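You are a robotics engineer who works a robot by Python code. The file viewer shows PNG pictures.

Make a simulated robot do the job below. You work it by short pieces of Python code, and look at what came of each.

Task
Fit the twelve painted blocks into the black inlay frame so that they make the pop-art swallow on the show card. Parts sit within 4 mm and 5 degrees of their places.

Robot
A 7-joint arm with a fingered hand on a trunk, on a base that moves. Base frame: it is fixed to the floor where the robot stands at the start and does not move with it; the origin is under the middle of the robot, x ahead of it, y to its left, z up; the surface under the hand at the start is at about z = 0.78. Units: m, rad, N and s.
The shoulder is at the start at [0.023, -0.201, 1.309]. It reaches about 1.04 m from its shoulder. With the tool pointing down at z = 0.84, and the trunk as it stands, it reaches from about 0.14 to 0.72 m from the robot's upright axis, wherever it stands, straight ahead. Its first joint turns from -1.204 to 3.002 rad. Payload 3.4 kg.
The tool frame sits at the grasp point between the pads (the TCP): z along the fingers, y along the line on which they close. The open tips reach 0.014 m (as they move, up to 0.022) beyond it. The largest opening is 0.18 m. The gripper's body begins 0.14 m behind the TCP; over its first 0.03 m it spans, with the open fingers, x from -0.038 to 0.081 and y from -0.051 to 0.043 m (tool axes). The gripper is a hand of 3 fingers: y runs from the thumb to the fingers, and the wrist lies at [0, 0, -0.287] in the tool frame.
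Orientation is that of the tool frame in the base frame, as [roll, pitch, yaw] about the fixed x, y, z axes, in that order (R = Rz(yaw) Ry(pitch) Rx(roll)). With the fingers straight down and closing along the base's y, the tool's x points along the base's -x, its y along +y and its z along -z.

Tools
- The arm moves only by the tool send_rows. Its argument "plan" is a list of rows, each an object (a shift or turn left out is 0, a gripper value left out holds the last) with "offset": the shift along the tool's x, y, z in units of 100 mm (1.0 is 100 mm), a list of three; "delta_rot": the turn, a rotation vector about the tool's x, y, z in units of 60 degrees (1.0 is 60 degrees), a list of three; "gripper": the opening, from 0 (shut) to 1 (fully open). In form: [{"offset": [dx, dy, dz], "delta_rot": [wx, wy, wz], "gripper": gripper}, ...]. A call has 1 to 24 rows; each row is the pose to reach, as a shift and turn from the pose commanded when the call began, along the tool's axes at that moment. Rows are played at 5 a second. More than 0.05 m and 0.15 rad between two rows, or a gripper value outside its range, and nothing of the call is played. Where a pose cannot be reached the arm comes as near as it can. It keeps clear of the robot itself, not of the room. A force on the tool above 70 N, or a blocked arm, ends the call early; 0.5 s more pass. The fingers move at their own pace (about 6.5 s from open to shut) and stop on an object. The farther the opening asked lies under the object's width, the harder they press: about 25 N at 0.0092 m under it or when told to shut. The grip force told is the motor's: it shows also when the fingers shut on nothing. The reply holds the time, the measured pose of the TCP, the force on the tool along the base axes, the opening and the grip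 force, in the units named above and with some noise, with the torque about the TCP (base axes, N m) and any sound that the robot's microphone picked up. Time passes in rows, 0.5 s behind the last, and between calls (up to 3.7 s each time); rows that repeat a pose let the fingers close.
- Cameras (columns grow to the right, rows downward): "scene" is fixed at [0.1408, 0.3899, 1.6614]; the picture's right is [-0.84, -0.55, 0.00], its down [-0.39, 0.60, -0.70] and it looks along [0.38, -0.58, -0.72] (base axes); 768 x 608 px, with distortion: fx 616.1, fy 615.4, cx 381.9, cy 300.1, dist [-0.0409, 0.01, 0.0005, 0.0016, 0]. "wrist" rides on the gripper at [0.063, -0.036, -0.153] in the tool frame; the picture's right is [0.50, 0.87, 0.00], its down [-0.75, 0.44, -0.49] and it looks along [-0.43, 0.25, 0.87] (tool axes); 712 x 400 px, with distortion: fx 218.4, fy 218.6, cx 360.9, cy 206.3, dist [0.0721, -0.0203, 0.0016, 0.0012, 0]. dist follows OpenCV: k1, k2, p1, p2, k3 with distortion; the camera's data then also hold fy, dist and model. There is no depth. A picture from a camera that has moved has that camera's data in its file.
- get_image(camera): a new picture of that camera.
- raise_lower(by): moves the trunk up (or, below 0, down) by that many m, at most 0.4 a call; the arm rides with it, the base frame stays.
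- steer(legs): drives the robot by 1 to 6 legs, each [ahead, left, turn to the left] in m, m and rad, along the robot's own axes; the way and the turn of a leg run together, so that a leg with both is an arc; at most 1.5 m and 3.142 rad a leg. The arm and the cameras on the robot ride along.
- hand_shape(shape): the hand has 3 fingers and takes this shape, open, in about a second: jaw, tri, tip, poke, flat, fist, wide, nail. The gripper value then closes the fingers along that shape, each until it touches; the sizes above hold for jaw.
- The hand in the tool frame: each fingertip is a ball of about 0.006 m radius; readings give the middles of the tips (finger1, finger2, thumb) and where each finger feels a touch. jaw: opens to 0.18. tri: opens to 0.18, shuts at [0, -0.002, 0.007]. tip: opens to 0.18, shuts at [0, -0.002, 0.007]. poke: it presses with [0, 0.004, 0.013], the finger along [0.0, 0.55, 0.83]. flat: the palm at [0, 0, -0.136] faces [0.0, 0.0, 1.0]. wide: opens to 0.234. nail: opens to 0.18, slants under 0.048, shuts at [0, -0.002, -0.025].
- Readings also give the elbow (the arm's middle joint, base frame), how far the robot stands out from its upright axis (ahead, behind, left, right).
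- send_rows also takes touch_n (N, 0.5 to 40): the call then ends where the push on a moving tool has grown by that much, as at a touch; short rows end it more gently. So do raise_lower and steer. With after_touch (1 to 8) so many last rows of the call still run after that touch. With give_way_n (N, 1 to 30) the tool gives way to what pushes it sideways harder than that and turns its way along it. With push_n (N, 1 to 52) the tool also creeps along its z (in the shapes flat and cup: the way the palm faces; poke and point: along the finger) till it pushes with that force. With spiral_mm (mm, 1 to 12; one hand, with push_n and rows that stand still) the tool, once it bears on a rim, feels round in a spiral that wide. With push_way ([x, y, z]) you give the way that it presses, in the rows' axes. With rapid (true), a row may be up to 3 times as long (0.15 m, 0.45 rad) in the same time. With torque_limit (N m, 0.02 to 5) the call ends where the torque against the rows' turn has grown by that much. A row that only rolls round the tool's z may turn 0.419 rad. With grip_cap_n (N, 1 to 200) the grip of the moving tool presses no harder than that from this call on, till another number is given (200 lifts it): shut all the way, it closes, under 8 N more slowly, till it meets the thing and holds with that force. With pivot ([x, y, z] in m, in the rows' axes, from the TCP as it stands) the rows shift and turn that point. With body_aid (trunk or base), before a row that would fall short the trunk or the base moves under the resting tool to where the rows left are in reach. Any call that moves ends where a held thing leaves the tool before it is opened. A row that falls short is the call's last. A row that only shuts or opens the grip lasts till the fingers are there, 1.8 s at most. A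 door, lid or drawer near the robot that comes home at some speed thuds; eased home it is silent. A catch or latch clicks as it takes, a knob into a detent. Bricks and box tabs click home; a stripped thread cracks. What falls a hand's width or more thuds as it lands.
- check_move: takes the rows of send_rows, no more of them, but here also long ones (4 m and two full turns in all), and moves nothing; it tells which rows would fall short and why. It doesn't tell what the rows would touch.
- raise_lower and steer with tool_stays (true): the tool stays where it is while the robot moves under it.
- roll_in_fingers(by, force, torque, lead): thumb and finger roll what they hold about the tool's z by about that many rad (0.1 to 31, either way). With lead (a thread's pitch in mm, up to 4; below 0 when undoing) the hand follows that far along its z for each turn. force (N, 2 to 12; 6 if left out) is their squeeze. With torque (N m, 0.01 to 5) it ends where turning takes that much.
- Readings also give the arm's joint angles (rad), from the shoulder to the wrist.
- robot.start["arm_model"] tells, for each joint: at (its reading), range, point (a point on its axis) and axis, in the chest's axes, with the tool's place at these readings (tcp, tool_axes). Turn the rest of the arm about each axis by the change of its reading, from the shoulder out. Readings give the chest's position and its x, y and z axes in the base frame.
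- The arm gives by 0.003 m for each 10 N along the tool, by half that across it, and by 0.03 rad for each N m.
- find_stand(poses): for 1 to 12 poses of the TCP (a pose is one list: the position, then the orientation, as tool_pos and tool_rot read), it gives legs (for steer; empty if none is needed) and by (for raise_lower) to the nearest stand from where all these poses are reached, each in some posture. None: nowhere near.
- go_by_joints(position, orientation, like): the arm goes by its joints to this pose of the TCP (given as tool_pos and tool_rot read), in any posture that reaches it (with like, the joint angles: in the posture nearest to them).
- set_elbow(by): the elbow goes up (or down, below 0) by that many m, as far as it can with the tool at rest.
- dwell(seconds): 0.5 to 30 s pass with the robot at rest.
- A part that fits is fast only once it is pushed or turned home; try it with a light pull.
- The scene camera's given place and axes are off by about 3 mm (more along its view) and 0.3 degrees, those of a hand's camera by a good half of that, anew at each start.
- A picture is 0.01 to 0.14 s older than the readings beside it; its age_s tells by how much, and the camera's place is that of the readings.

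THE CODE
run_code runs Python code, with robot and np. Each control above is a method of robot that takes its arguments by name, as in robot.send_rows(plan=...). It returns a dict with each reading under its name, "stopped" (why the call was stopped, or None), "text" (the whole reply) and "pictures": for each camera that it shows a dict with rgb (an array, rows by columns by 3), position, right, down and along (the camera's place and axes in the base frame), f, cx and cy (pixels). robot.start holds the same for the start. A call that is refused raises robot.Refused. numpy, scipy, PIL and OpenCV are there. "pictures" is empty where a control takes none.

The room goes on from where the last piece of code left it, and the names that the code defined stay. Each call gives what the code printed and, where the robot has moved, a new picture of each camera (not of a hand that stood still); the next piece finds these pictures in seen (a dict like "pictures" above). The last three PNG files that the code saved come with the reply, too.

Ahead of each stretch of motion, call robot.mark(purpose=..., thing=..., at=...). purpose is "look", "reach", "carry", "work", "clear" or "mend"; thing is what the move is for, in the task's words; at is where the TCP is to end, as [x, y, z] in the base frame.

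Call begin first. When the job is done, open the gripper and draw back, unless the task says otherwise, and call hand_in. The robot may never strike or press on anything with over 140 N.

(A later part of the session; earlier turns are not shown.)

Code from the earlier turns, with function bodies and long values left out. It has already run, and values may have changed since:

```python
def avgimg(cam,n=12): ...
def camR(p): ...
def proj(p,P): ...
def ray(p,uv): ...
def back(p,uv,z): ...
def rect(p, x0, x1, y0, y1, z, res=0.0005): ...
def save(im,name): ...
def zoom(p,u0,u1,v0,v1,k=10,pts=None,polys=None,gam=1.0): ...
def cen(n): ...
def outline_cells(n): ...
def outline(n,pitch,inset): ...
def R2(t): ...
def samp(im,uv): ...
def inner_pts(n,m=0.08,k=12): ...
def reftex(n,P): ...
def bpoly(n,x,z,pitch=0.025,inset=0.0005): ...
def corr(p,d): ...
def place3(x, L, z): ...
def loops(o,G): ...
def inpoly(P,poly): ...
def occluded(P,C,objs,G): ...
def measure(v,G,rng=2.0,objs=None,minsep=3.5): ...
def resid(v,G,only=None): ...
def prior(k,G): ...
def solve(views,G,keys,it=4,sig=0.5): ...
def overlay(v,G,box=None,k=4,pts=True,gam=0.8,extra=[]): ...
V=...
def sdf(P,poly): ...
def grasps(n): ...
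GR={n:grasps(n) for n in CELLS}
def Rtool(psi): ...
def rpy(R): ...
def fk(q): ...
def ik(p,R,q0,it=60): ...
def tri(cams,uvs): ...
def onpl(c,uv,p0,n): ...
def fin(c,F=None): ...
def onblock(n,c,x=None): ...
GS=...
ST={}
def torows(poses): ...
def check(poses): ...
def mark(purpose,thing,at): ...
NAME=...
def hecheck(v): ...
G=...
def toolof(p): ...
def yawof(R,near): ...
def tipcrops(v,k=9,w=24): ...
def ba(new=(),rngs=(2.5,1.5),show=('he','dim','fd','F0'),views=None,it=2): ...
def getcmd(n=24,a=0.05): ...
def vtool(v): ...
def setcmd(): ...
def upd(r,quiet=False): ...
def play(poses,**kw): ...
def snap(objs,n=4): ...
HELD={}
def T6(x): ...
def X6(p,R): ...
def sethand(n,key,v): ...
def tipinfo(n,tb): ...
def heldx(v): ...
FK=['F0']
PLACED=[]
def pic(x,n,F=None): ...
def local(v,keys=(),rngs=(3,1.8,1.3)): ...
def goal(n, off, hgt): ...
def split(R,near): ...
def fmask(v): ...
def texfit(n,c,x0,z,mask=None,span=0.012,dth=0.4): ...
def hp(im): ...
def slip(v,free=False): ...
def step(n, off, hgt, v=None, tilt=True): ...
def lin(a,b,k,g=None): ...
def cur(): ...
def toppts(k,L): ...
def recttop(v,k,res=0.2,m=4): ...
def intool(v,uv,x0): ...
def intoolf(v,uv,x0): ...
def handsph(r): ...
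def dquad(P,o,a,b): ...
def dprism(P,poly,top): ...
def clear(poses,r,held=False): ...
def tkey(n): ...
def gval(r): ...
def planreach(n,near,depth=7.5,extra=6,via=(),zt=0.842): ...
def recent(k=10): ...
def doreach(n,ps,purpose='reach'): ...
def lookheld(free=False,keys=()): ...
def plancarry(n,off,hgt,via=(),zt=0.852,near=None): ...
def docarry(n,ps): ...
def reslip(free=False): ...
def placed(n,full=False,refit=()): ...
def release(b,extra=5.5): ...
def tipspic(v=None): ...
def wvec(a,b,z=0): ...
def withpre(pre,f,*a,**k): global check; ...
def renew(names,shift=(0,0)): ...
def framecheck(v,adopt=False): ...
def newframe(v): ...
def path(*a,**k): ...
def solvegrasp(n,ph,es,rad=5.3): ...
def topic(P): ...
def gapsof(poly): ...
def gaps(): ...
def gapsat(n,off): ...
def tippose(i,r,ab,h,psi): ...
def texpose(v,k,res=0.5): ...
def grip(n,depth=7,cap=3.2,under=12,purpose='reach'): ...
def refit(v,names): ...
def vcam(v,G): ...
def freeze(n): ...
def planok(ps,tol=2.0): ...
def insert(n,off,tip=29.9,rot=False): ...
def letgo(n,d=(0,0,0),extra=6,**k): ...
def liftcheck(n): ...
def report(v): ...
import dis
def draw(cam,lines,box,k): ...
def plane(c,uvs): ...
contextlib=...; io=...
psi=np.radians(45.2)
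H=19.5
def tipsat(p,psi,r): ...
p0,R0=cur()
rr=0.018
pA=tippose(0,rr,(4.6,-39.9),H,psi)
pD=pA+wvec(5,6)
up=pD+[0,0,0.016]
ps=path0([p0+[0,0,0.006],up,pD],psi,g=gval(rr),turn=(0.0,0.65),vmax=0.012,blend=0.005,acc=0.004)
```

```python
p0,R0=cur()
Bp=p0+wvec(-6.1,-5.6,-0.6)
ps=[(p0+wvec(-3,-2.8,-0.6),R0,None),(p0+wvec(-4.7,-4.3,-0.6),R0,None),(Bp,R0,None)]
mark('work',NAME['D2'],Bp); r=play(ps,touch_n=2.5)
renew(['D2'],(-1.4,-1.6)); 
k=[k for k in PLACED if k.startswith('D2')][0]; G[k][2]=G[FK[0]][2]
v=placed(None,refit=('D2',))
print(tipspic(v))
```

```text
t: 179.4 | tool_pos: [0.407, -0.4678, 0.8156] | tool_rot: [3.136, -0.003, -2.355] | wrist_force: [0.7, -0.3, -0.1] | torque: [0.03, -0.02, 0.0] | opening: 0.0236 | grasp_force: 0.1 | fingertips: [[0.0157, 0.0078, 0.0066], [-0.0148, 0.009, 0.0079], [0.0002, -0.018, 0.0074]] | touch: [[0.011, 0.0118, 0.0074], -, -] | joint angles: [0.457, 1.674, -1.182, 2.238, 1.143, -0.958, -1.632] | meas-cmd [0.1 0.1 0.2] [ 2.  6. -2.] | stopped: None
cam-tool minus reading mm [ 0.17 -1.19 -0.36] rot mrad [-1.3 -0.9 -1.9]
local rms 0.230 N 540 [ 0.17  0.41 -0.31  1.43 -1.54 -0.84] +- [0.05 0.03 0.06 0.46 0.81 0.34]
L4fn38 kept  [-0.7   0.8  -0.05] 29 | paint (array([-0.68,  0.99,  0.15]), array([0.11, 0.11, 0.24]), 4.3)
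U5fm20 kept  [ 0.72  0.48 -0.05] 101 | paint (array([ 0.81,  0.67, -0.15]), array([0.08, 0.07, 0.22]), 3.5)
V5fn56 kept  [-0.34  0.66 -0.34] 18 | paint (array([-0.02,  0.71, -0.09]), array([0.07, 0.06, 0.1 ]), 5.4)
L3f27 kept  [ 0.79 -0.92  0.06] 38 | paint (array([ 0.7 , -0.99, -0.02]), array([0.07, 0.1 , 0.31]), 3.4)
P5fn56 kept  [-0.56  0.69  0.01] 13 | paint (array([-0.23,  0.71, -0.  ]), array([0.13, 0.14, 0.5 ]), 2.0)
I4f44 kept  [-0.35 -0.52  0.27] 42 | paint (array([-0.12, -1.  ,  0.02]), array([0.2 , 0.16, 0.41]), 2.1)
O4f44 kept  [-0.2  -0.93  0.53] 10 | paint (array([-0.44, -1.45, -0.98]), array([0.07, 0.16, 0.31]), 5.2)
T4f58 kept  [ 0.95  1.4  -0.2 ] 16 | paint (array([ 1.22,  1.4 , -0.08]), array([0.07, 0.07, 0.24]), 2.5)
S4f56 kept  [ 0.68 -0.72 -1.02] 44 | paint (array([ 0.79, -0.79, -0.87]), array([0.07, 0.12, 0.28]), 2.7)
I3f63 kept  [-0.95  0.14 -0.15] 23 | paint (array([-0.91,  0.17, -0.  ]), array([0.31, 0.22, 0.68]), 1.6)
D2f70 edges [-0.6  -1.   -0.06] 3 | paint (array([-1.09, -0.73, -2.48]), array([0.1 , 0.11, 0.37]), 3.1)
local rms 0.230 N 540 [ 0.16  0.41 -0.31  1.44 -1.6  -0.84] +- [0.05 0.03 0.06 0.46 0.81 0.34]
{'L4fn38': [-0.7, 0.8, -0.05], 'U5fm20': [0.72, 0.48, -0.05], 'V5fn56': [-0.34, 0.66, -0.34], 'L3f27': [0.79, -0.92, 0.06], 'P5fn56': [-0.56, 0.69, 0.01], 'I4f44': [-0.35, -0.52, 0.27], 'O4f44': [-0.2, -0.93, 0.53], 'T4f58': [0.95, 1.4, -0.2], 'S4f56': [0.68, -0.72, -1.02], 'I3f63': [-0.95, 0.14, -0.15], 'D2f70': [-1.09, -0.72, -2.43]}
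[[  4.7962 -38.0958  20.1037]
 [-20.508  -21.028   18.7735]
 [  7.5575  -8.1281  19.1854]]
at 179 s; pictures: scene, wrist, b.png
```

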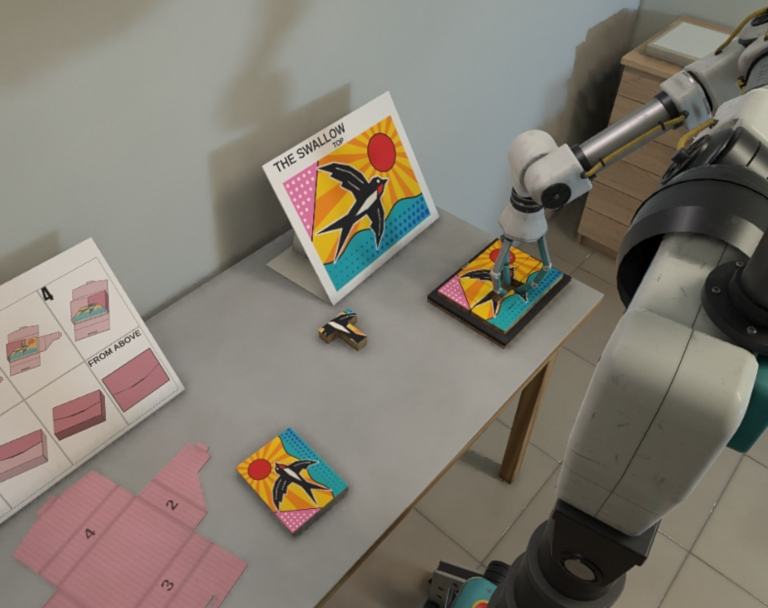

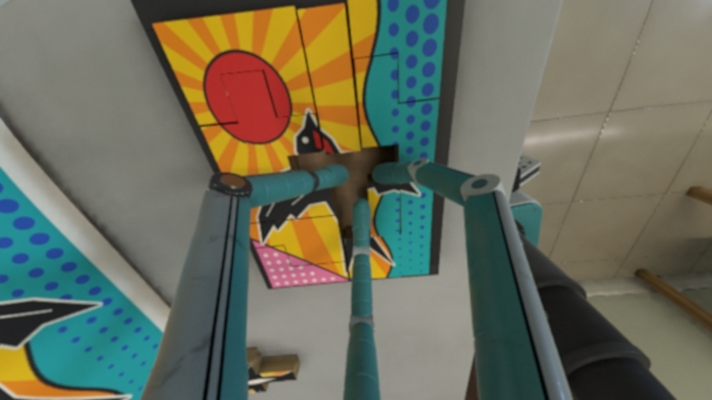

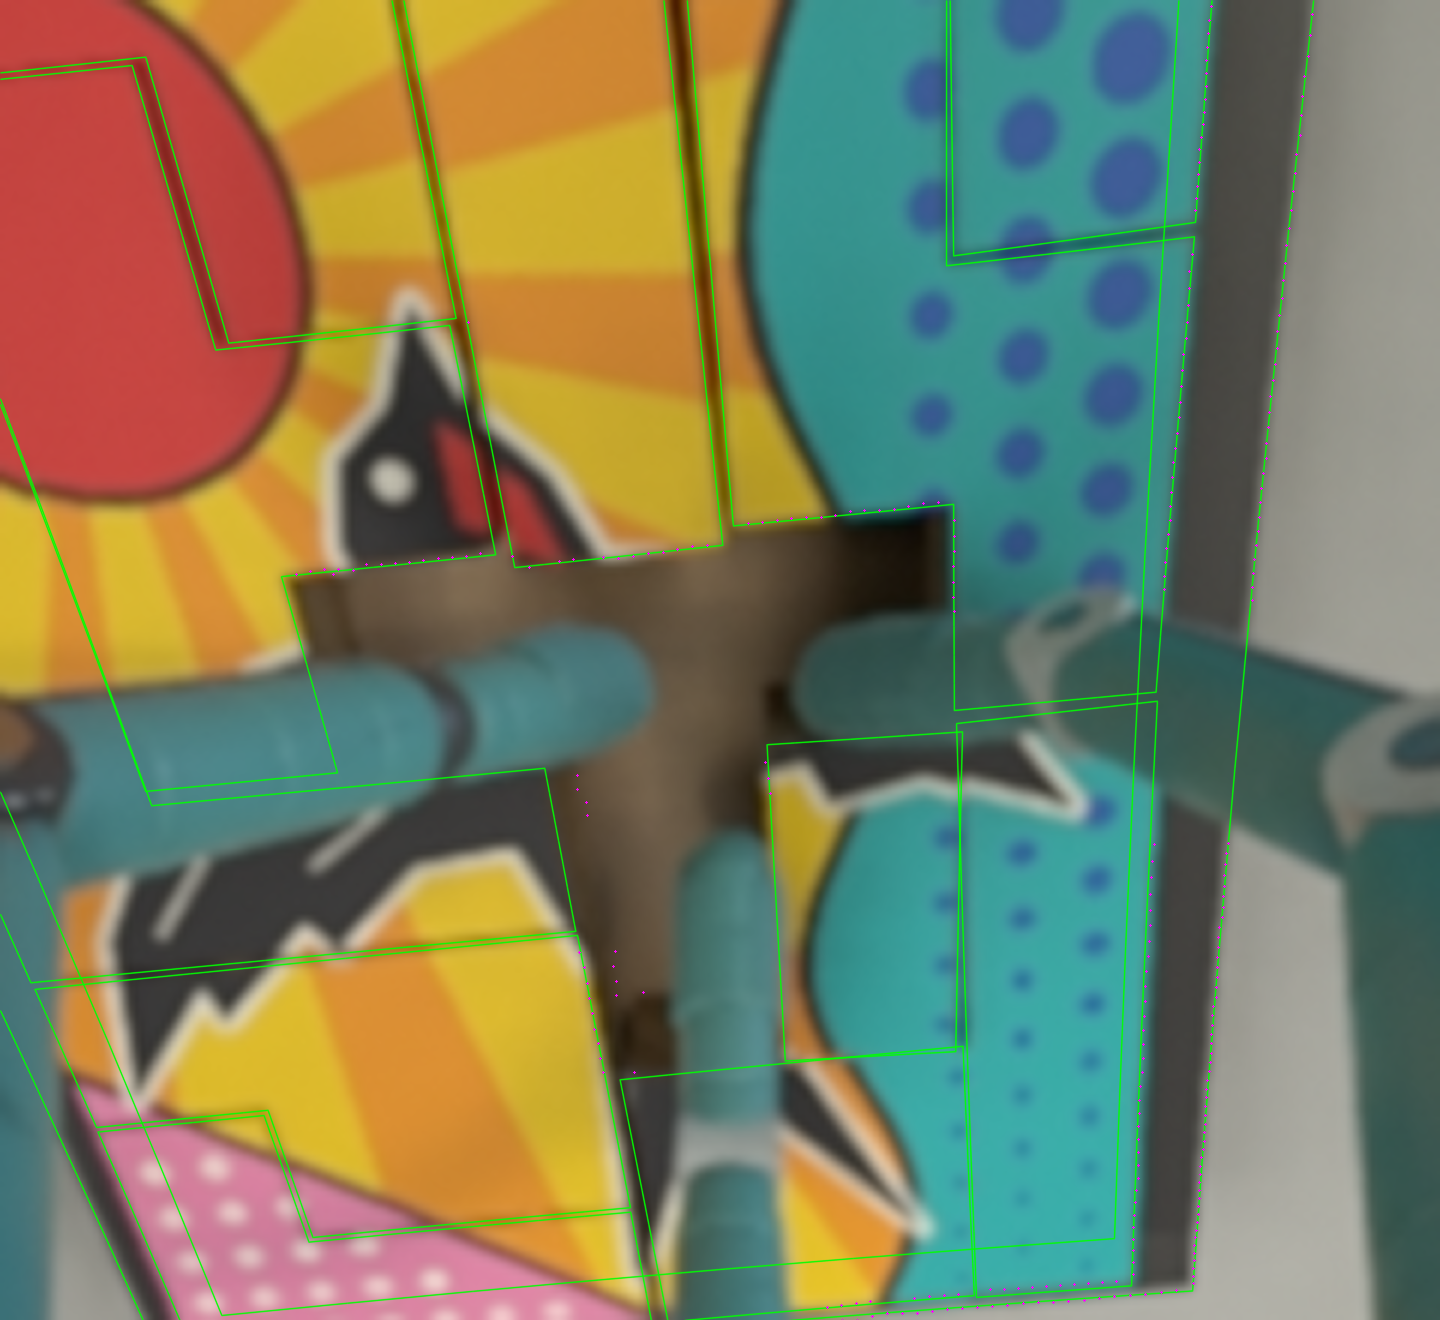

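```python
p0,R0=cur()
Bp=p0+wvec(12.2,1.5,0)
ps=[(p0+wvec(2,2.8,0),R0,None),(p0+wvec(8.5,2,0),R0,None),(p0+wvec(10.5,1.5,0),R0,None),(Bp,R0,None)]
mark('work',NAME['I3'],Bp); r=play(ps,touch_n=2.8)
renew(['I3'],(1.2,0))
v=placed(None,refit=('I3',))
print(tipspic(v))
```

```text
t: 180.7 | tool_pos: [0.4073, -0.48, 0.8153] | tool_rot: [3.136, -0.003, -2.355] | wrist_force: [0.3, 1.7, 1.1] | torque: [-0.01, -0.04, 0.03] | opening: 0.0236 | grasp_force: 0.1 | fingertips: [[0.0157, 0.0089, 0.0066], [-0.0148, 0.009, 0.0079], [0.0002, -0.018, 0.0074]] | touch: [-, -, [0.0044, -0.0271, 0.0053]] | joint angles: [0.454, 1.686, -1.182, 2.215, 1.164, -0.939, -1.667] | meas-cmd [ 0.8  0.2 -0.1] [ 2.  6. -2.] | stopped: None
cam-tool minus reading mm [-0.9  -0.25 -0.89] rot mrad [-0.3 -0.8 -2.6]
local rms 0.191 N 590 [ 0.35  0.37  0.01  1.24 -1.55  1.6 ] +- [0.05 0.02 0.06 0.47 0.85 0.28]
L4fn38 kept  [-0.7   0.8  -0.05] 26 | paint (array([-0.65,  0.92,  0.12]), array([0.12, 0.12, 0.25]), 4.4)
U5fm20 kept  [ 0.72  0.48 -0.05] 96 | paint (array([ 0.81,  0.68, -0.1 ]), array([0.09, 0.07, 0.22]), 3.3)
V5fn56 kept  [-0.34  0.66 -0.34] 26 | paint (array([ 0.07,  0.66, -0.03]), array([0.05, 0.05, 0.08]), 5.0)
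L3f27 kept  [ 0.79 -0.92  0.06] 80 | paint (array([ 0.77, -0.93, -0.04]), array([0.07, 0.1 , 0.29]), 3.2)
P5fn56 kept  [-0.56  0.69  0.01] 17 | paint (array([-0.22,  0.63, -0.17]), array([0.13, 0.15, 0.41]), 2.2)
I4f44 kept  [-0.35 -0.52  0.27] 43 | paint (array([-0.05, -1.05,  0.09]), array([0.2 , 0.13, 0.3 ]), 2.5)
O4f44 kept  [-0.2  -0.93  0.53] 10 | paint (array([-0.37, -1.45, -1.05]), array([0.07, 0.17, 0.32]), 5.6)
T4f58 kept  [ 0.95  1.4  -0.2 ] 1 | paint (array([ 1.25,  1.39, -0.06]), array([0.08, 0.07, 0.25]), 3.4)
S4f56 kept  [ 0.68 -0.72 -1.02] 30 | paint (array([ 0.88, -0.75, -0.9 ]), array([0.09, 0.14, 0.34]), 3.0)
I3f71 edges [ 0.78  0.07 -0.17] 24 | paint (array([ 0.89,  0.11, -0.47]), array([0.33, 0.23, 0.76]), 2.0)
D2f70 kept  [-1.09 -0.72 -2.43] 5 | paint (array([-0.98, -1.07, -1.69]), array([0.09, 0.1 , 0.32]), 2.8)
local rms 0.188 N 590 [ 0.35  0.37  0.01  1.29 -1.51  1.6 ] +- [0.05 0.02 0.06 0.48 0.85 0.28]
{'L4fn38': [-0.7, 0.8, -0.05], 'U5fm20': [0.72, 0.48, -0.05], 'V5fn56': [-0.34, 0.66, -0.34], 'L3f27': [0.79, -0.92, 0.06], 'P5fn56': [-0.56, 0.69, 0.01], 'I4f44': [-0.35, -0.52, 0.27], 'O4f44': [-0.2, -0.93, 0.53], 'T4f58': [0.95, 1.4, -0.2], 'S4f56': [0.68, -0.72, -1.02], 'I3f71': [0.8, 0.01, -0.24], 'D2f70': [-1.09, -0.72, -2.43]}
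[[ 15.4275 -37.8101  19.5944]
 [ -9.2592 -19.8999  18.2744]
 [ 18.7836  -6.9498  18.6587]]
at 181 s; pictures: scene, wrist, b.png
```

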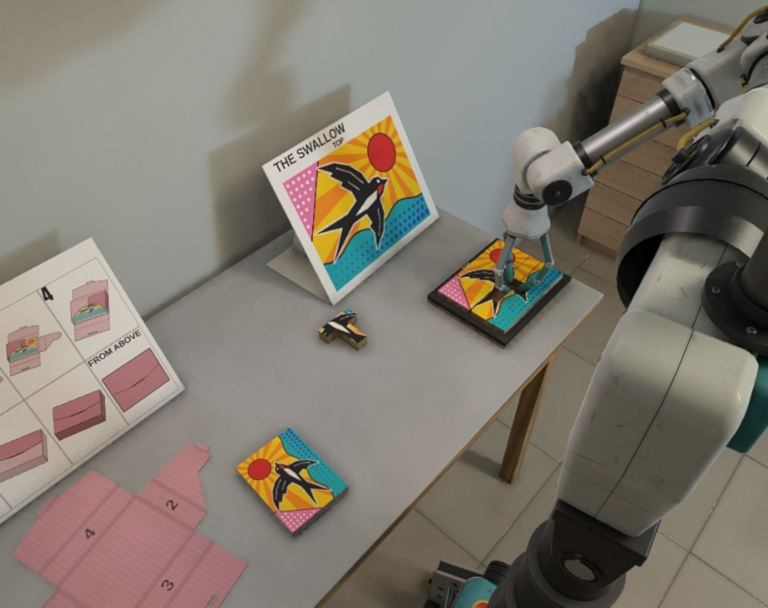

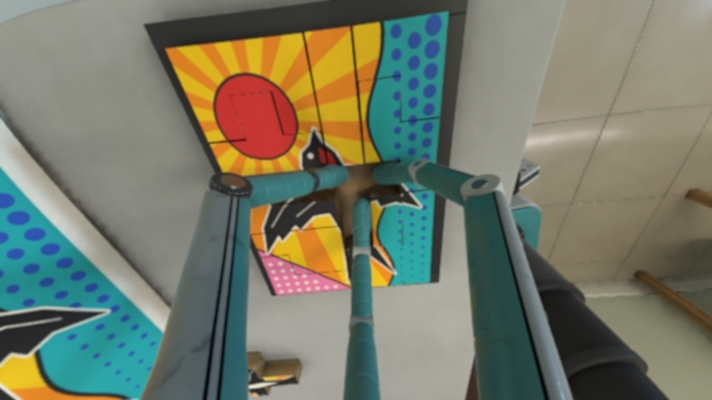

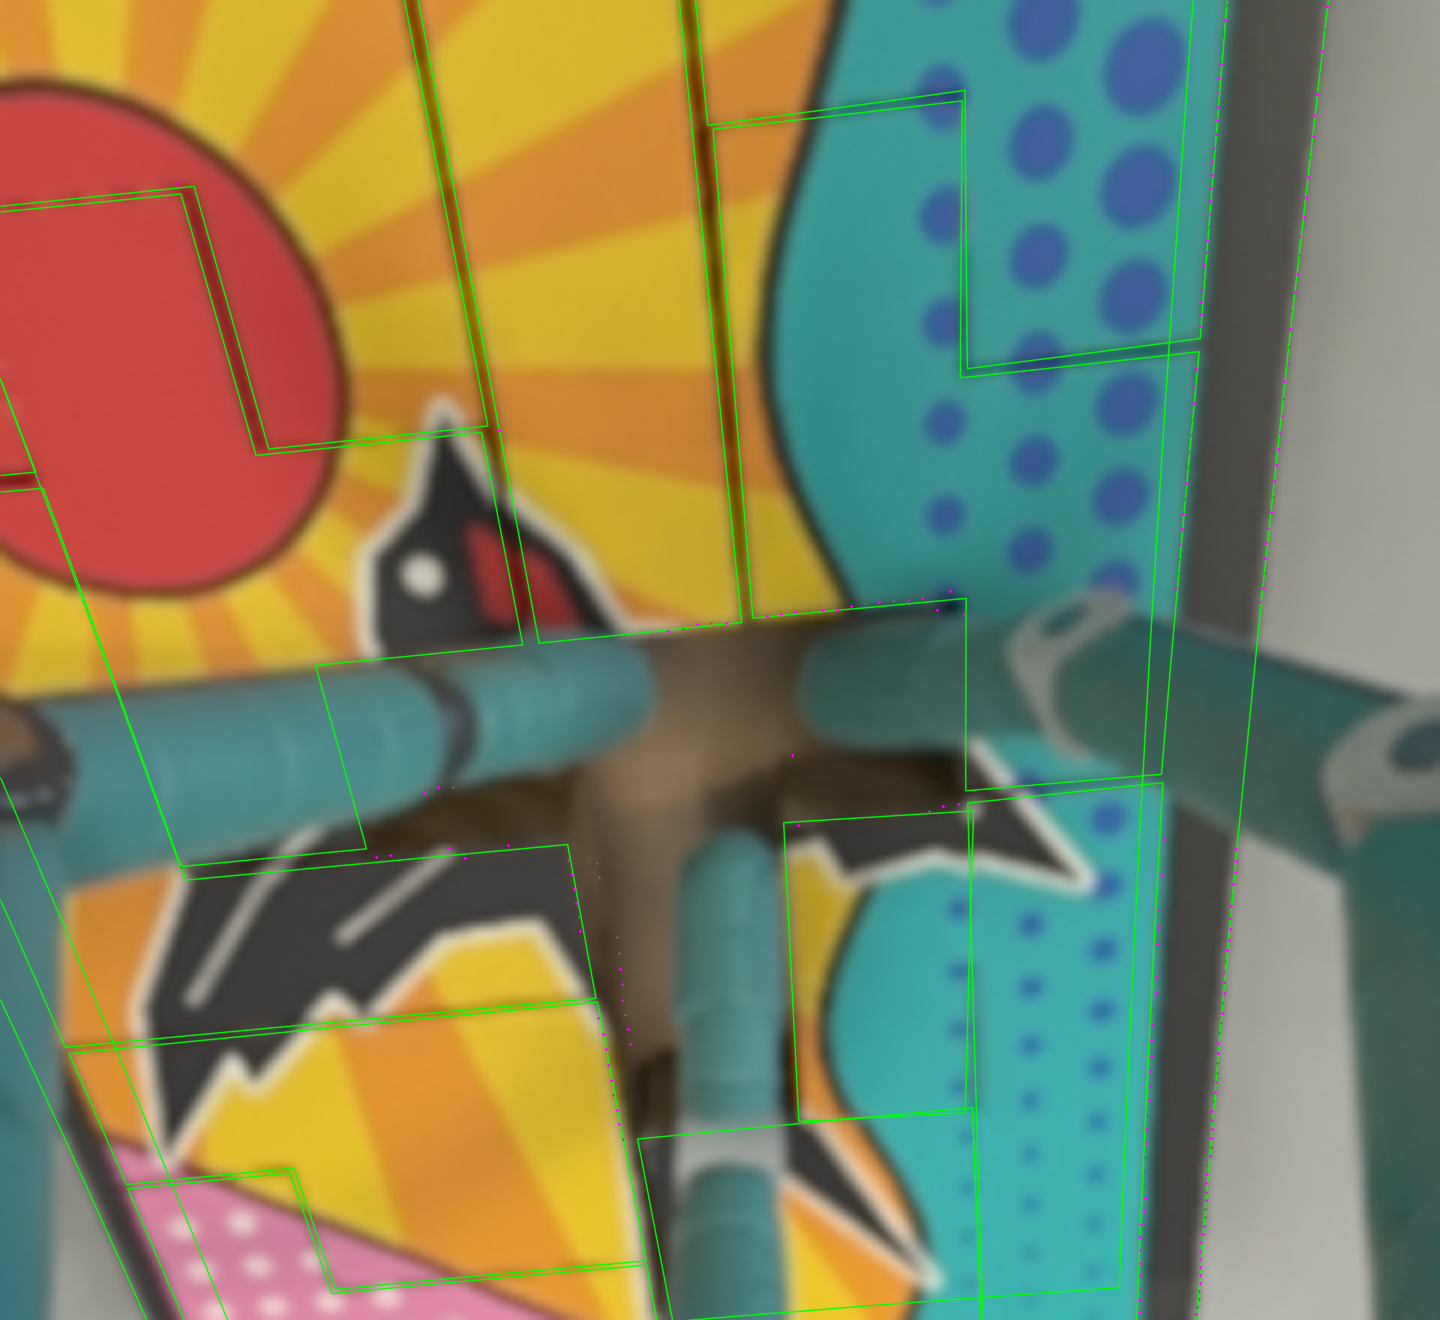

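```python
refit(v,['O4','I4','D2'])
framecheck(v)
for off in [(0.3,0.4,0),(0.3,0.4,-0.3)]:
    print(off,gapsat('T5',off))
print(GS['T5'],G[tkey('T5')])
for g in GR['T5']:
    if g['com']<12 and g['off'].max()<=45 and g['mg']>4: print('   ',g['ph'],np.round(g['c'],1),round(g['r'],1),g['off'],round(g['mg'],1),g['es'],round(g['com'],1),np.round(g['tips']).tolist())
for near in (20,140):
    ps=planreach('T5',near,depth=6.3,extra=6,via=[(0.54,-0.29)],zt=0.85,away=(-6,3))
    print(len(ps),clear(ps[4:],0.0575))
```

```text
local rms 0.176 N 605 [ 0.32  0.37  0.01  1.25 -1.87  1.8 ] +- [0.05 0.02 0.06 0.48 0.86 0.28]
local rms 0.178 N 604 [ 0.31  0.37  0.02  1.31 -1.88  1.83] +- [0.05 0.02 0.06 0.47 0.85 0.28]
  L4fn38 [-0.7   0.8  -0.05] 35 (array([-0.69,  0.87,  0.15]), 4.4)
  U5fm20 [ 0.72  0.48 -0.05] 96 (array([ 0.8 ,  0.67, -0.09]), 3.3)
  V5fn56 [-0.34  0.66 -0.34] 28 (array([ 0.05,  0.63, -0.01]), 5.1)
  L3f27 [ 0.79 -0.92  0.06] 80 (array([ 0.78, -0.95, -0.03]), 3.2)
  P5fn56 [-0.56  0.69  0.01] 17 (array([-0.25,  0.6 , -0.15]), 2.2)
  I4fn72 [-0.08 -1.03  0.06] 44 (array([-0.03, -1.1 ,  0.11]), 2.5)
  O4fn72 [-0.35 -1.5  -1.09] 11 (array([-0.39, -1.52, -1.07]), 5.6)
  T4f58 [ 0.95  1.4  -0.2 ] 1 (array([ 1.25,  1.36, -0.04]), 3.4)
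  S4f56 [ 0.68 -0.72 -1.02] 30 (array([ 0.9 , -0.78, -0.9 ]), 3.0)
  I3f71 [ 0.8   0.01 -0.24] 24 (array([ 0.9 ,  0.07, -0.48]), 2.0)
  D2fn72 [-0.96 -1.12 -1.66] 6 (array([-0.97, -1.12, -1.67]), 2.8)
frame moved [-0.18 -0.01 -0.43] +- [0.46 0.48 1.35] 0.11669629697716062 {'L4fn38': [0.62, 0.91, -0.86], 'U5fm20': [0.66, 0.85, -0.04], 'V5fn56': [-0.14, 0.88, -0.18], 'L3f27': [0.74, -0.85, 0.05], 'P5fn56': [-0.62, 0.92, -0.19], 'I4fn72': [-2.25, -0.94, 0.05], 'O4fn72': [-0.17, -1.37, -5.75], 'T4f58': [0.9, 1.44, -0.22], 'S4f56': [0.93, -0.65, -0.65], 'I3f71': [0.77, 0.09, -0.23], 'D2fn72': [-0.89, -0.96, 1.64]}
(0.3, 0.4, 0) {'+aI3': 1.21, '+aS4': 1.18, '+aT4': 1.31, '+bP5': 1.05, '+bT4': 1.83, '+bV5': 1.03, '-aD2': 1.68, '-aO4': 0.94, '-aV5': 1.57, '-bD2': 1.58, '-bS4': 1.22}
(0.3, 0.4, -0.3) {'+aI3': 1.25, '+aS4': 1.38, '+aT4': 1.2, '+bP5': 0.8, '+bT4': 1.93, '+bV5': 1.04, '-aD2': 1.6, '-aO4': 0.99, '-aV5': 1.77, '-bD2': 1.84, '-bS4': 1.2}
(60, (-6.1, -13), 51.5) [ 0.6255 -0.2127 -0.1744]
    60 [ -6.1 -13. ] 51.5 [30.  0. 30.] 6.0 (4, 7, 2) 3.5 [[20.0, 32.0], [-58.0, -13.0], [20.0, -58.0]]
target [ 0.622  -0.2121  0.8041] psi 20.0
clearance mm {'card': 36.9, 'T5t': 5.2, 'U5fm20': 2.4, 'P5fn56': 9.0, 'O4fn72': -4.4, 'T4f58': -6.5, 'S4f56': -6.5, 'D2fn72': 4.9, 'rim': 5.6}
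17 rows; every row is in reach
fingertips at the last pose, as now bent (base frame): [[0.605, -0.208, 0.796], [0.633, -0.198, 0.796], [0.628, -0.228, 0.796]]
clearance mm {'card': 36.9, 'T5t': 5.2, 'L4fn38': 11.7, 'P5fn56': 6.4, 'O4fn72': 3.6, 'T4f58': 3.6, 'S4f56': 3.6}
17 0.0036308637734395795
target [ 0.622  -0.2121  0.8041] psi 140.0
clearance mm {'card': 36.9, 'T5t': 5.2, 'U5fm20': 2.5, 'P5fn56': 9.0, 'O4fn72': -4.3, 'T4f58': -6.4, 'S4f56': -6.4, 'D2fn72': 4.9, 'rim': 5.7}
19 rows; every row is in reach
fingertips at the last pose, as now bent (base frame): [[0.628, -0.228, 0.796], [0.605, -0.209, 0.796], [0.634, -0.198, 0.796]]
clearance mm {'card': 36.9, 'T5t': 5.2, 'P5fn56': 9.4, 'O4fn72': 3.6, 'T4f58': 3.6, 'S4f56': 3.6}
19 0.0036308637734395795
at 181 s; pictures: scene, wrist
```

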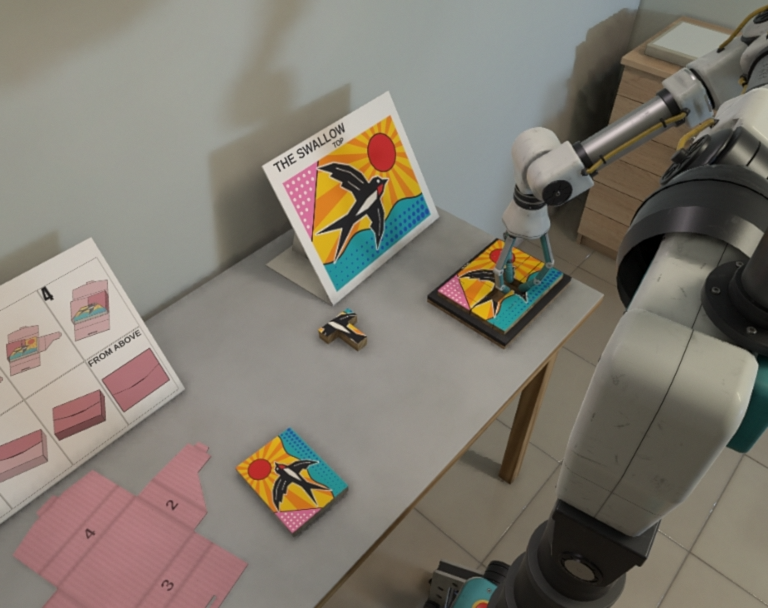

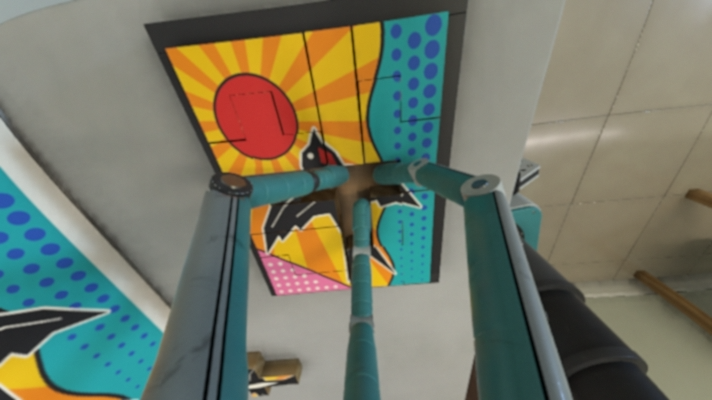

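```python
with contextlib.redirect_stdout(io.StringIO()):
    ps=planreach('T5',20,depth=6.3,extra=6,via=[(0.54,-0.3)],zt=0.85,away=(-6,3))
pe,Re,ge=ps[-1]
p0,R0=cur()
p1=p0+wvec(-4,2,3)
ps2=path0([p1,np.r_[p1[:2],0.85],np.array([0.54,-0.3,0.85]),np.r_[pe[:2],0.85],pe],np.radians(20),g=gval(0.0575),turn=(0.2,0.8),vmax=0.025,blend=0.018,acc=0.005,Rend=Re)
ps2=[(p,R,(g if (i>0 and (ps2[i-1][0][2]>0.828 or i>6)) else None)) for i,(p,R,g) in enumerate(ps2)]
for p in ps2: print(np.round(p[0],4),round(np.degrees(yawof(p[1],0)),1),p[2])
print(clear(ps2[:4],0.018),clear(ps2[5:],0.0575)); check(ps2)
print(tipsat(ps2[0][0],psi,0.018),tipsat(p0,psi,0.018))
```

```text
Traceback (most recent call last):
  File "code107", line 8, in <module>
    for p in ps2: print(np.round(p[0],4),round(np.degrees(yawof(p[1],0)),1),p[2])
                                         ~~~~~^^^^^^^^^^^^^^^^^^^^^^^^^^^^^
TypeError: type numpy.ndarray doesn't define __round__ method
at 181 s; pictures: scene, wrist
```

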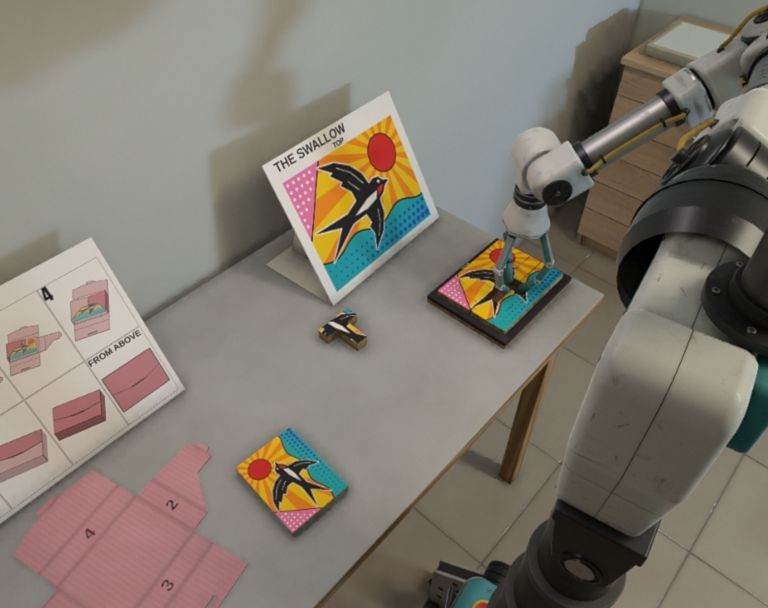

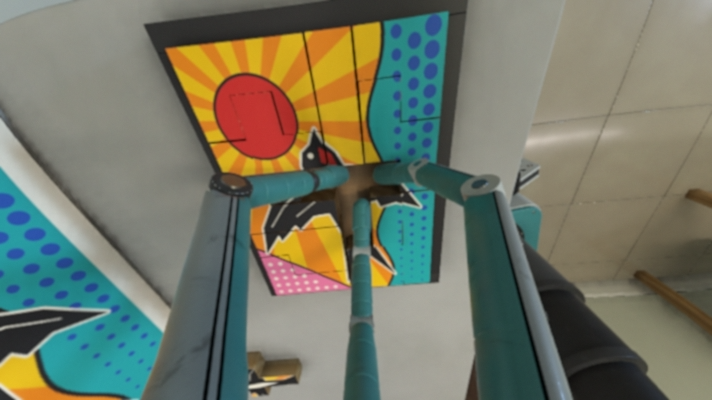

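```python
ye=yawof(Re,0); print(np.degrees(ye), np.abs(Re-Rtool(ye)).max())
ps2=path0([p1,np.r_[p1[:2],0.85],np.array([0.54,-0.3,0.85]),np.r_[pe[:2],0.85],pe],ye,g=gval(0.0575),turn=(0.2,0.8),vmax=0.025,blend=0.018,acc=0.005)
ps2=[(p,R,(g if (i>0 and (ps2[i-1][0][2]>0.824 or i>6)) else None)) for i,(p,R,g) in enumerate(ps2)]
for p in ps2: print(np.round(p[0],4),np.round(np.degrees(yawof(p[1],0)),1),p[2])
print(clear(ps2[:4],0.018),clear(ps2[5:],0.0575)); check(ps2)
print(tipsat(ps2[0][0],psi,0.018),tipsat(p0,psi,0.018))
```

```text
20.009119658764504 0.0
[ 0.4082 -0.4778  0.8178] 45.2 None
[ 0.409  -0.4767  0.8264] 45.2 None
[ 0.4096 -0.4759  0.84  ] 45.2 0.5722222222222223
[ 0.418  -0.4644  0.8498] 45.2 0.5722222222222223
[ 0.4319 -0.4457  0.85  ] 45.2 0.5722222222222223
[ 0.4467 -0.4258  0.85  ] 44.5 0.5722222222222223
[ 0.4615 -0.4059  0.85  ] 42.6 0.5722222222222223
[ 0.4762 -0.386   0.85  ] 40.1 0.5722222222222223
[ 0.491  -0.3661  0.85  ] 37.3 0.5722222222222223
[ 0.5057 -0.3462  0.85  ] 34.2 0.5722222222222223
[ 0.5205 -0.3263  0.85  ] 31.0 0.5722222222222223
[ 0.5354 -0.3065  0.85  ] 27.9 0.5722222222222223
[ 0.5515 -0.2877  0.85  ] 25.1 0.5722222222222223
[ 0.5684 -0.2696  0.85  ] 22.6 0.5722222222222223
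[ 0.5853 -0.2515  0.85  ] 20.7 0.5722222222222223
[ 0.6022 -0.2334  0.85  ] 20.0 0.5722222222222223
[ 0.6177 -0.2167  0.847 ] 20.0 0.5722222222222223
[ 0.622  -0.2121  0.8304] 20.0 0.5722222222222223
[ 0.622  -0.2121  0.8167] 20.0 0.5722222222222223
[ 0.622  -0.2121  0.808 ] 20.0 0.5722222222222223
[ 0.622  -0.2121  0.8041] 20.0 0.5722222222222223
clearance mm {'T4f58': 0.7, 'S4f56': 3.1, 'I3f71': -0.1, 'D2fn72': 2.2}
clearance mm {'card': 36.9, 'T5t': 5.2, 'L4fn38': 9.0, 'P5fn56': 5.3, 'I4fn72': 9.4, 'O4fn72': 3.6, 'T4f58': 3.6, 'S4f56': 3.6}
-5.159102079122305e-05 0.0036308637734395795
21 rows; every row is in reach
fingertips at the last pose, as now bent (base frame): [[0.605, -0.208, 0.796], [0.633, -0.198, 0.796], [0.628, -0.228, 0.796]]
[[ 13.1 -36.7]
 [-12.1 -18.4]
 [ 16.3  -5.7]] [[ 15.7 -38. ]
 [ -9.5 -19.7]
 [ 18.9  -7. ]]
at 181 s; pictures: scene, wrist
```

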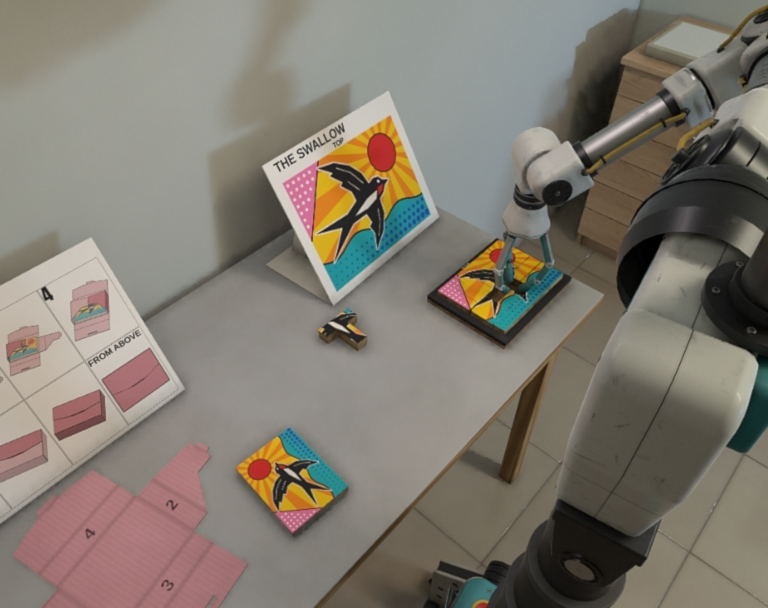

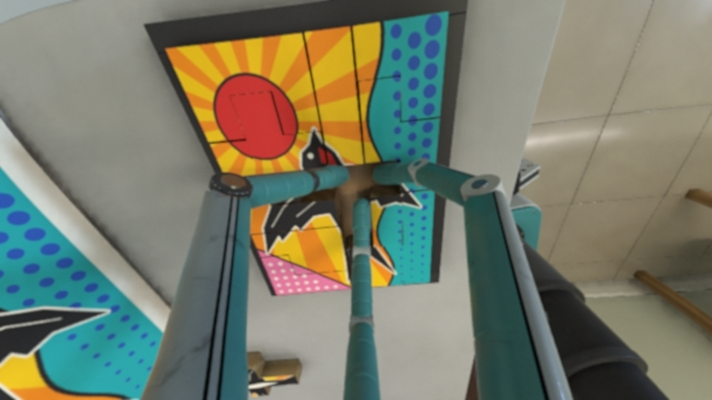

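```python
ps2[2]=(ps2[2][0],ps2[2][1],None)
v=doreach('T5',ps2); freeze('T5')
```

```text
t: 185.4 | tool_pos: [0.6214, -0.211, 0.8037] | tool_rot: [3.139, -0.001, -2.787] | wrist_force: [0.0, 0.0, -0.2] | torque: [0.0, -0.02, 0.02] | opening: 0.1032 | grasp_force: 0.1 | fingertips: [[0.0498, 0.0288, 0.0085], [-0.0494, 0.0291, 0.0074], [0.0002, -0.0587, 0.0072]] | joint angles: [0.791, 0.798, -1.14, 1.881, 1.016, -1.566, -0.958] | meas-cmd [-0.6  1.1 -0.4] [2. 2. 5.] | stopped: None
cam-tool minus reading mm [ 1.1  -1.71 -0.2 ] rot mrad [-3.3 -1.1 -2.3]
rms 0.134 N 46935
   he [ 0.22  0.75  1.06  1.05  1.06 -1.03] +- [0.08 0.09 0.09 0.21 0.23 0.27]
   dim [780.4   22.01  26.01   0.39] +- [0.03 0.02 0.01 0.01]
   T5t [ 625.48 -212.65 -174.35] +- [0.08 0.08 0.48]
   v72 [-0.16  0.71 -0.4   0.96  0.46  0.82] +- [0.12 0.13 0.23 1.47 1.47 1.25]
tips in block (picture mm) [[-63.3, -13.1, -7.7], [22.2, 37.1, -6.8], [23.6, -63.7, -6.5]] dist [11.7 11.5 12.1]
centre err mm [0.31 0.04] tilt [-0.2  1.2 -0. ]
at 185 s; pictures: scene, wrist, a.png
```

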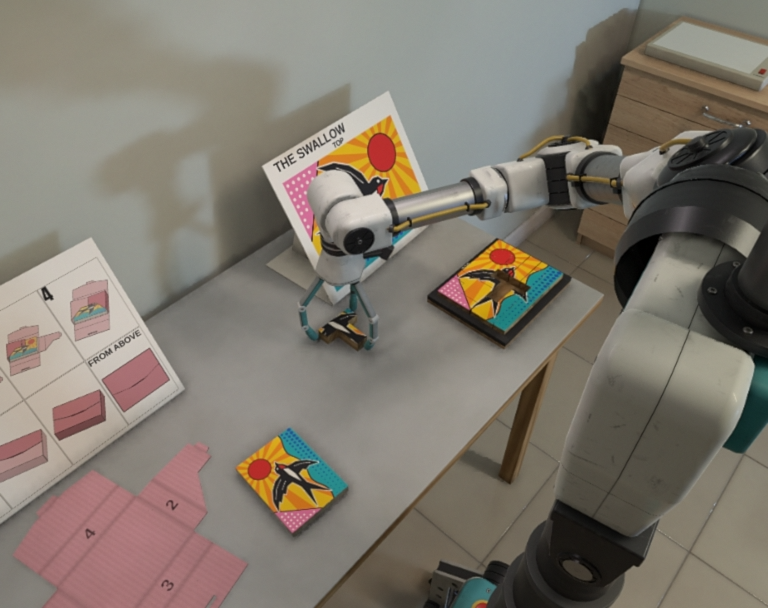

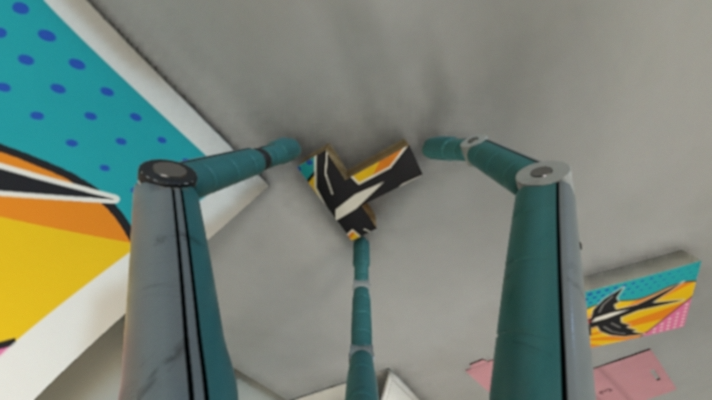

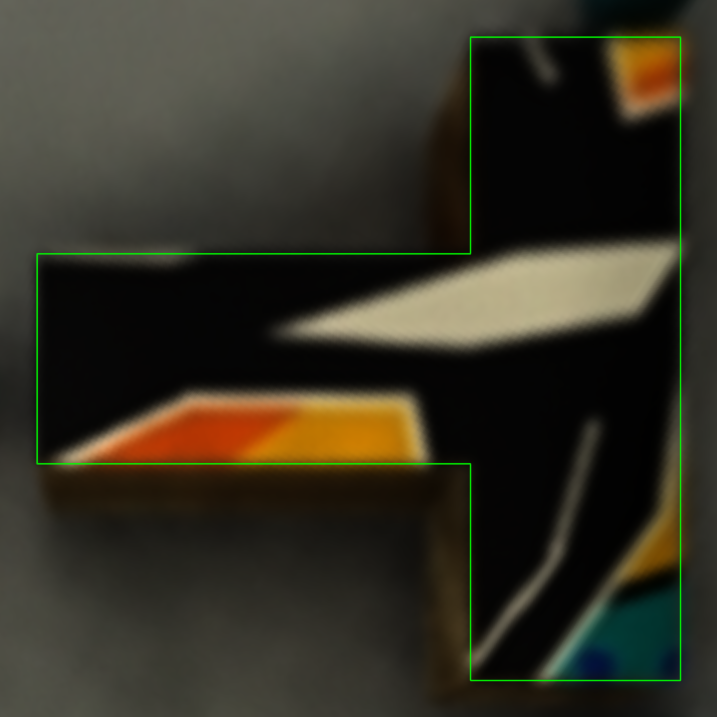

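```python
grip('T5',depth=6.8)
ps=plancarry('T5',(0.4,0.4,0),25.5,zt=0.85,via=[(0.53,-0.3)],near=-69)
print(len(ps))
```

```text
t: 186.8 | tool_pos: [0.6213, -0.2112, 0.8035] | tool_rot: [3.139, -0.001, -2.787] | wrist_force: [-0.6, -0.2, 0.6] | torque: [0.01, 0.02, 0.01] | opening: 0.0864 | grasp_force: 3.1 | fingertips: [[0.0418, 0.0241, 0.0068], [-0.0429, 0.025, 0.0078], [-0.0001, -0.0503, 0.0075]] | touch: [[0.038, 0.0218, 0.0062], [-0.0411, 0.0208, 0.007], [-0.0016, -0.0461, 0.0073]] | joint angles: [0.791, 0.798, -1.141, 1.881, 1.014, -1.566, -0.958] | meas-cmd [-0.4  0.9 -0.1] [2. 2. 5.] | stopped: None
cam-tool minus reading mm [ 1.02 -1.67 -0.22] rot mrad [-3.6 -1.1 -2.7]
Traceback (most recent call last):
  File "code110", line 1, in <module>
    grip('T5',depth=6.8)
    ~~~~^^^^^^^^^^^^^^^^
  File "code53", line 9, in grip
    TAB.remove(k); k2=n+'t%d'%len(V); G[k2]=x0.copy(); v=snap(FK+TAB+PLACED); v['occ']=[k2]; local(v)
                                                                                             ~~~~~^^^
ValueError: need at least one array to concatenate
at 187 s; pictures: scene, wrist
```

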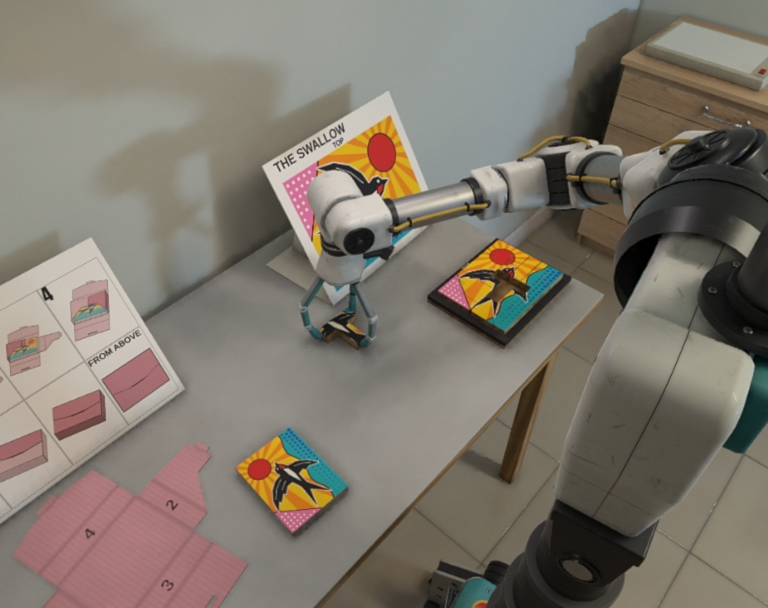

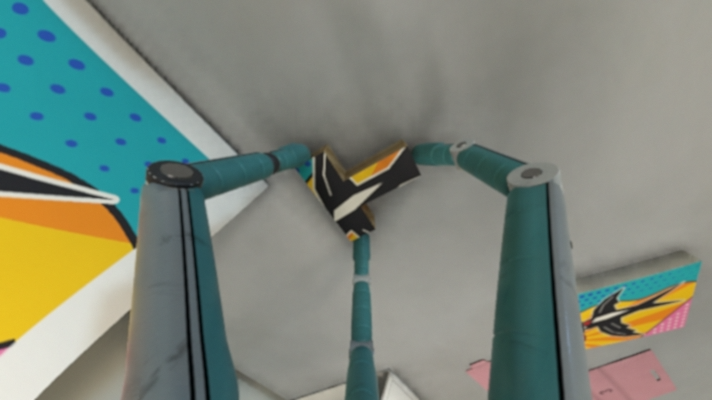

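```python
s=''
for ins in dis.get_instructions(grip):
    if ins.positions.lineno and ins.positions.lineno>=10:
        s+=' '+(str(ins.argrepr) if ins.argrepr else ins.opname.lower()[:8])+('=' if ins.opname.startswith('STORE') else '')
print(s)
v=V[-1]; print(v['id'],v['occ'],G.get('v%d'%v['id']),G['v72'])
```

```text
range + NULL 2 call get_iter to L6 _= texpose + NULL v k2 call unpack_s x= sd= e= x G k2 store_su= to L5 end_for pop_top print + NULL 'moved by grip mm/mrad' x G k binary_s - 1000 * round + NULL|self 2 call '+-' sd 1000 * round + NULL|self 2 call 'res %.1f' e % call pop_top len + NULL x call 3 bool(==) to L7 n 'g%d' len + NULL V call % + k6= np r_ x top 0 0 build_tu binary_s G k6 store_su= texpose + NULL v k6 call unpack_s x6= sd= e= print + NULL '  6dof' x6 G k6 binary_s - 1000 * round + NULL|self 2 call '+-' sd 1000 * round + NULL|self 2 call 'res %.1f' e % call pop_top tipinfo + NULL n sethand + NULL n k2 v call call pop_top HELD 'p' binary_s copy + NULL|self call HELD 'R' binary_s copy + NULL|self call swap HELD 'p0' store_su= HELD 'R0' store_su= save + NULL overlay + NULL v G (240, 480, 60, 280) 6 loops + NULL k2 G call 0 binary_s build_li False ('extra', 'pts') call_kw 'b.png' call pop_top None
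73 ['T5t73'] [-0.0005  0.0008  0.0001  0.0011  0.0003  0.0008] [-0.0002  0.0007 -0.0004  0.001   0.0005  0.0008]
at 187 s; pictures: none, as the robot has not moved
```

```python
k2='T5t73'; v['occ']=[]; v['objs']=v['objs']+[k2]
for _ in range(2):
    x,sd,e=texpose(v,k2); G[k2]=x
print('paint',(x-G['T5t'])*1000,sd*1000,e)
local(v,keys=(k2,)); print('edges',(G[k2]-G['T5t'])*1000)
x,sd,e=texpose(v,k2); print('paint',(x-G['T5t'])*1000,sd*1000,e)
G[k2]=(G[k2]+x)/2
tipinfo('T5',sethand('T5',k2,v)); HELD['p0'],HELD['R0']=HELD['p'].copy(),HELD['R'].copy()
save(overlay(v,G,(270,450,110,260),7),'b.png')
ps=plancarry('T5',(0.4,0.4,0),25.5,zt=0.85,via=[(0.53,-0.3)],near=-69)
print(len(ps))
```

```text
paint [ 1.1104 -0.0302  5.8838] [0.0462 0.0234 1.1806] 3.270530670899458
local rms 0.130 N 146 [-0.51  0.84 -0.44  0.99  0.51  0.81] +- [0.6  0.6  0.36 1.48 1.48 1.5 ]
edges [ 0.9039 -0.217   7.3001]
paint [ 0.8607 -0.2245  5.7242] [0.046  0.0233 1.1853] 2.8291664261971516
tips in block (picture mm) [[-55.5, -12.8, -6.3], [17.5, 30.1, -7.4], [17.9, -56.5, -7.1]] dist [3.9 4.5 4.9]
to [ 0.4177 -0.4665  0.8374] -69.0
clearance mm {'held-card': 36.3, 'held-V5fn56': 4.8, 'held-P5fn56': 4.8, 'held-I4fn72': 5.3, 'held-O4fn72': 4.8, 'held-T4f58': 4.9, 'held-S4f56': 4.8, 'held-I3f71': 4.8, 'held-D2fn72': 5.0}
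20 rows; every row is in reach
fingertips at the last pose, as now bent (base frame): [[0.425, -0.418, 0.83], [0.457, -0.497, 0.829], [0.371, -0.484, 0.83]]
20
at 187 s; pictures: scene, wrist, b.png
```

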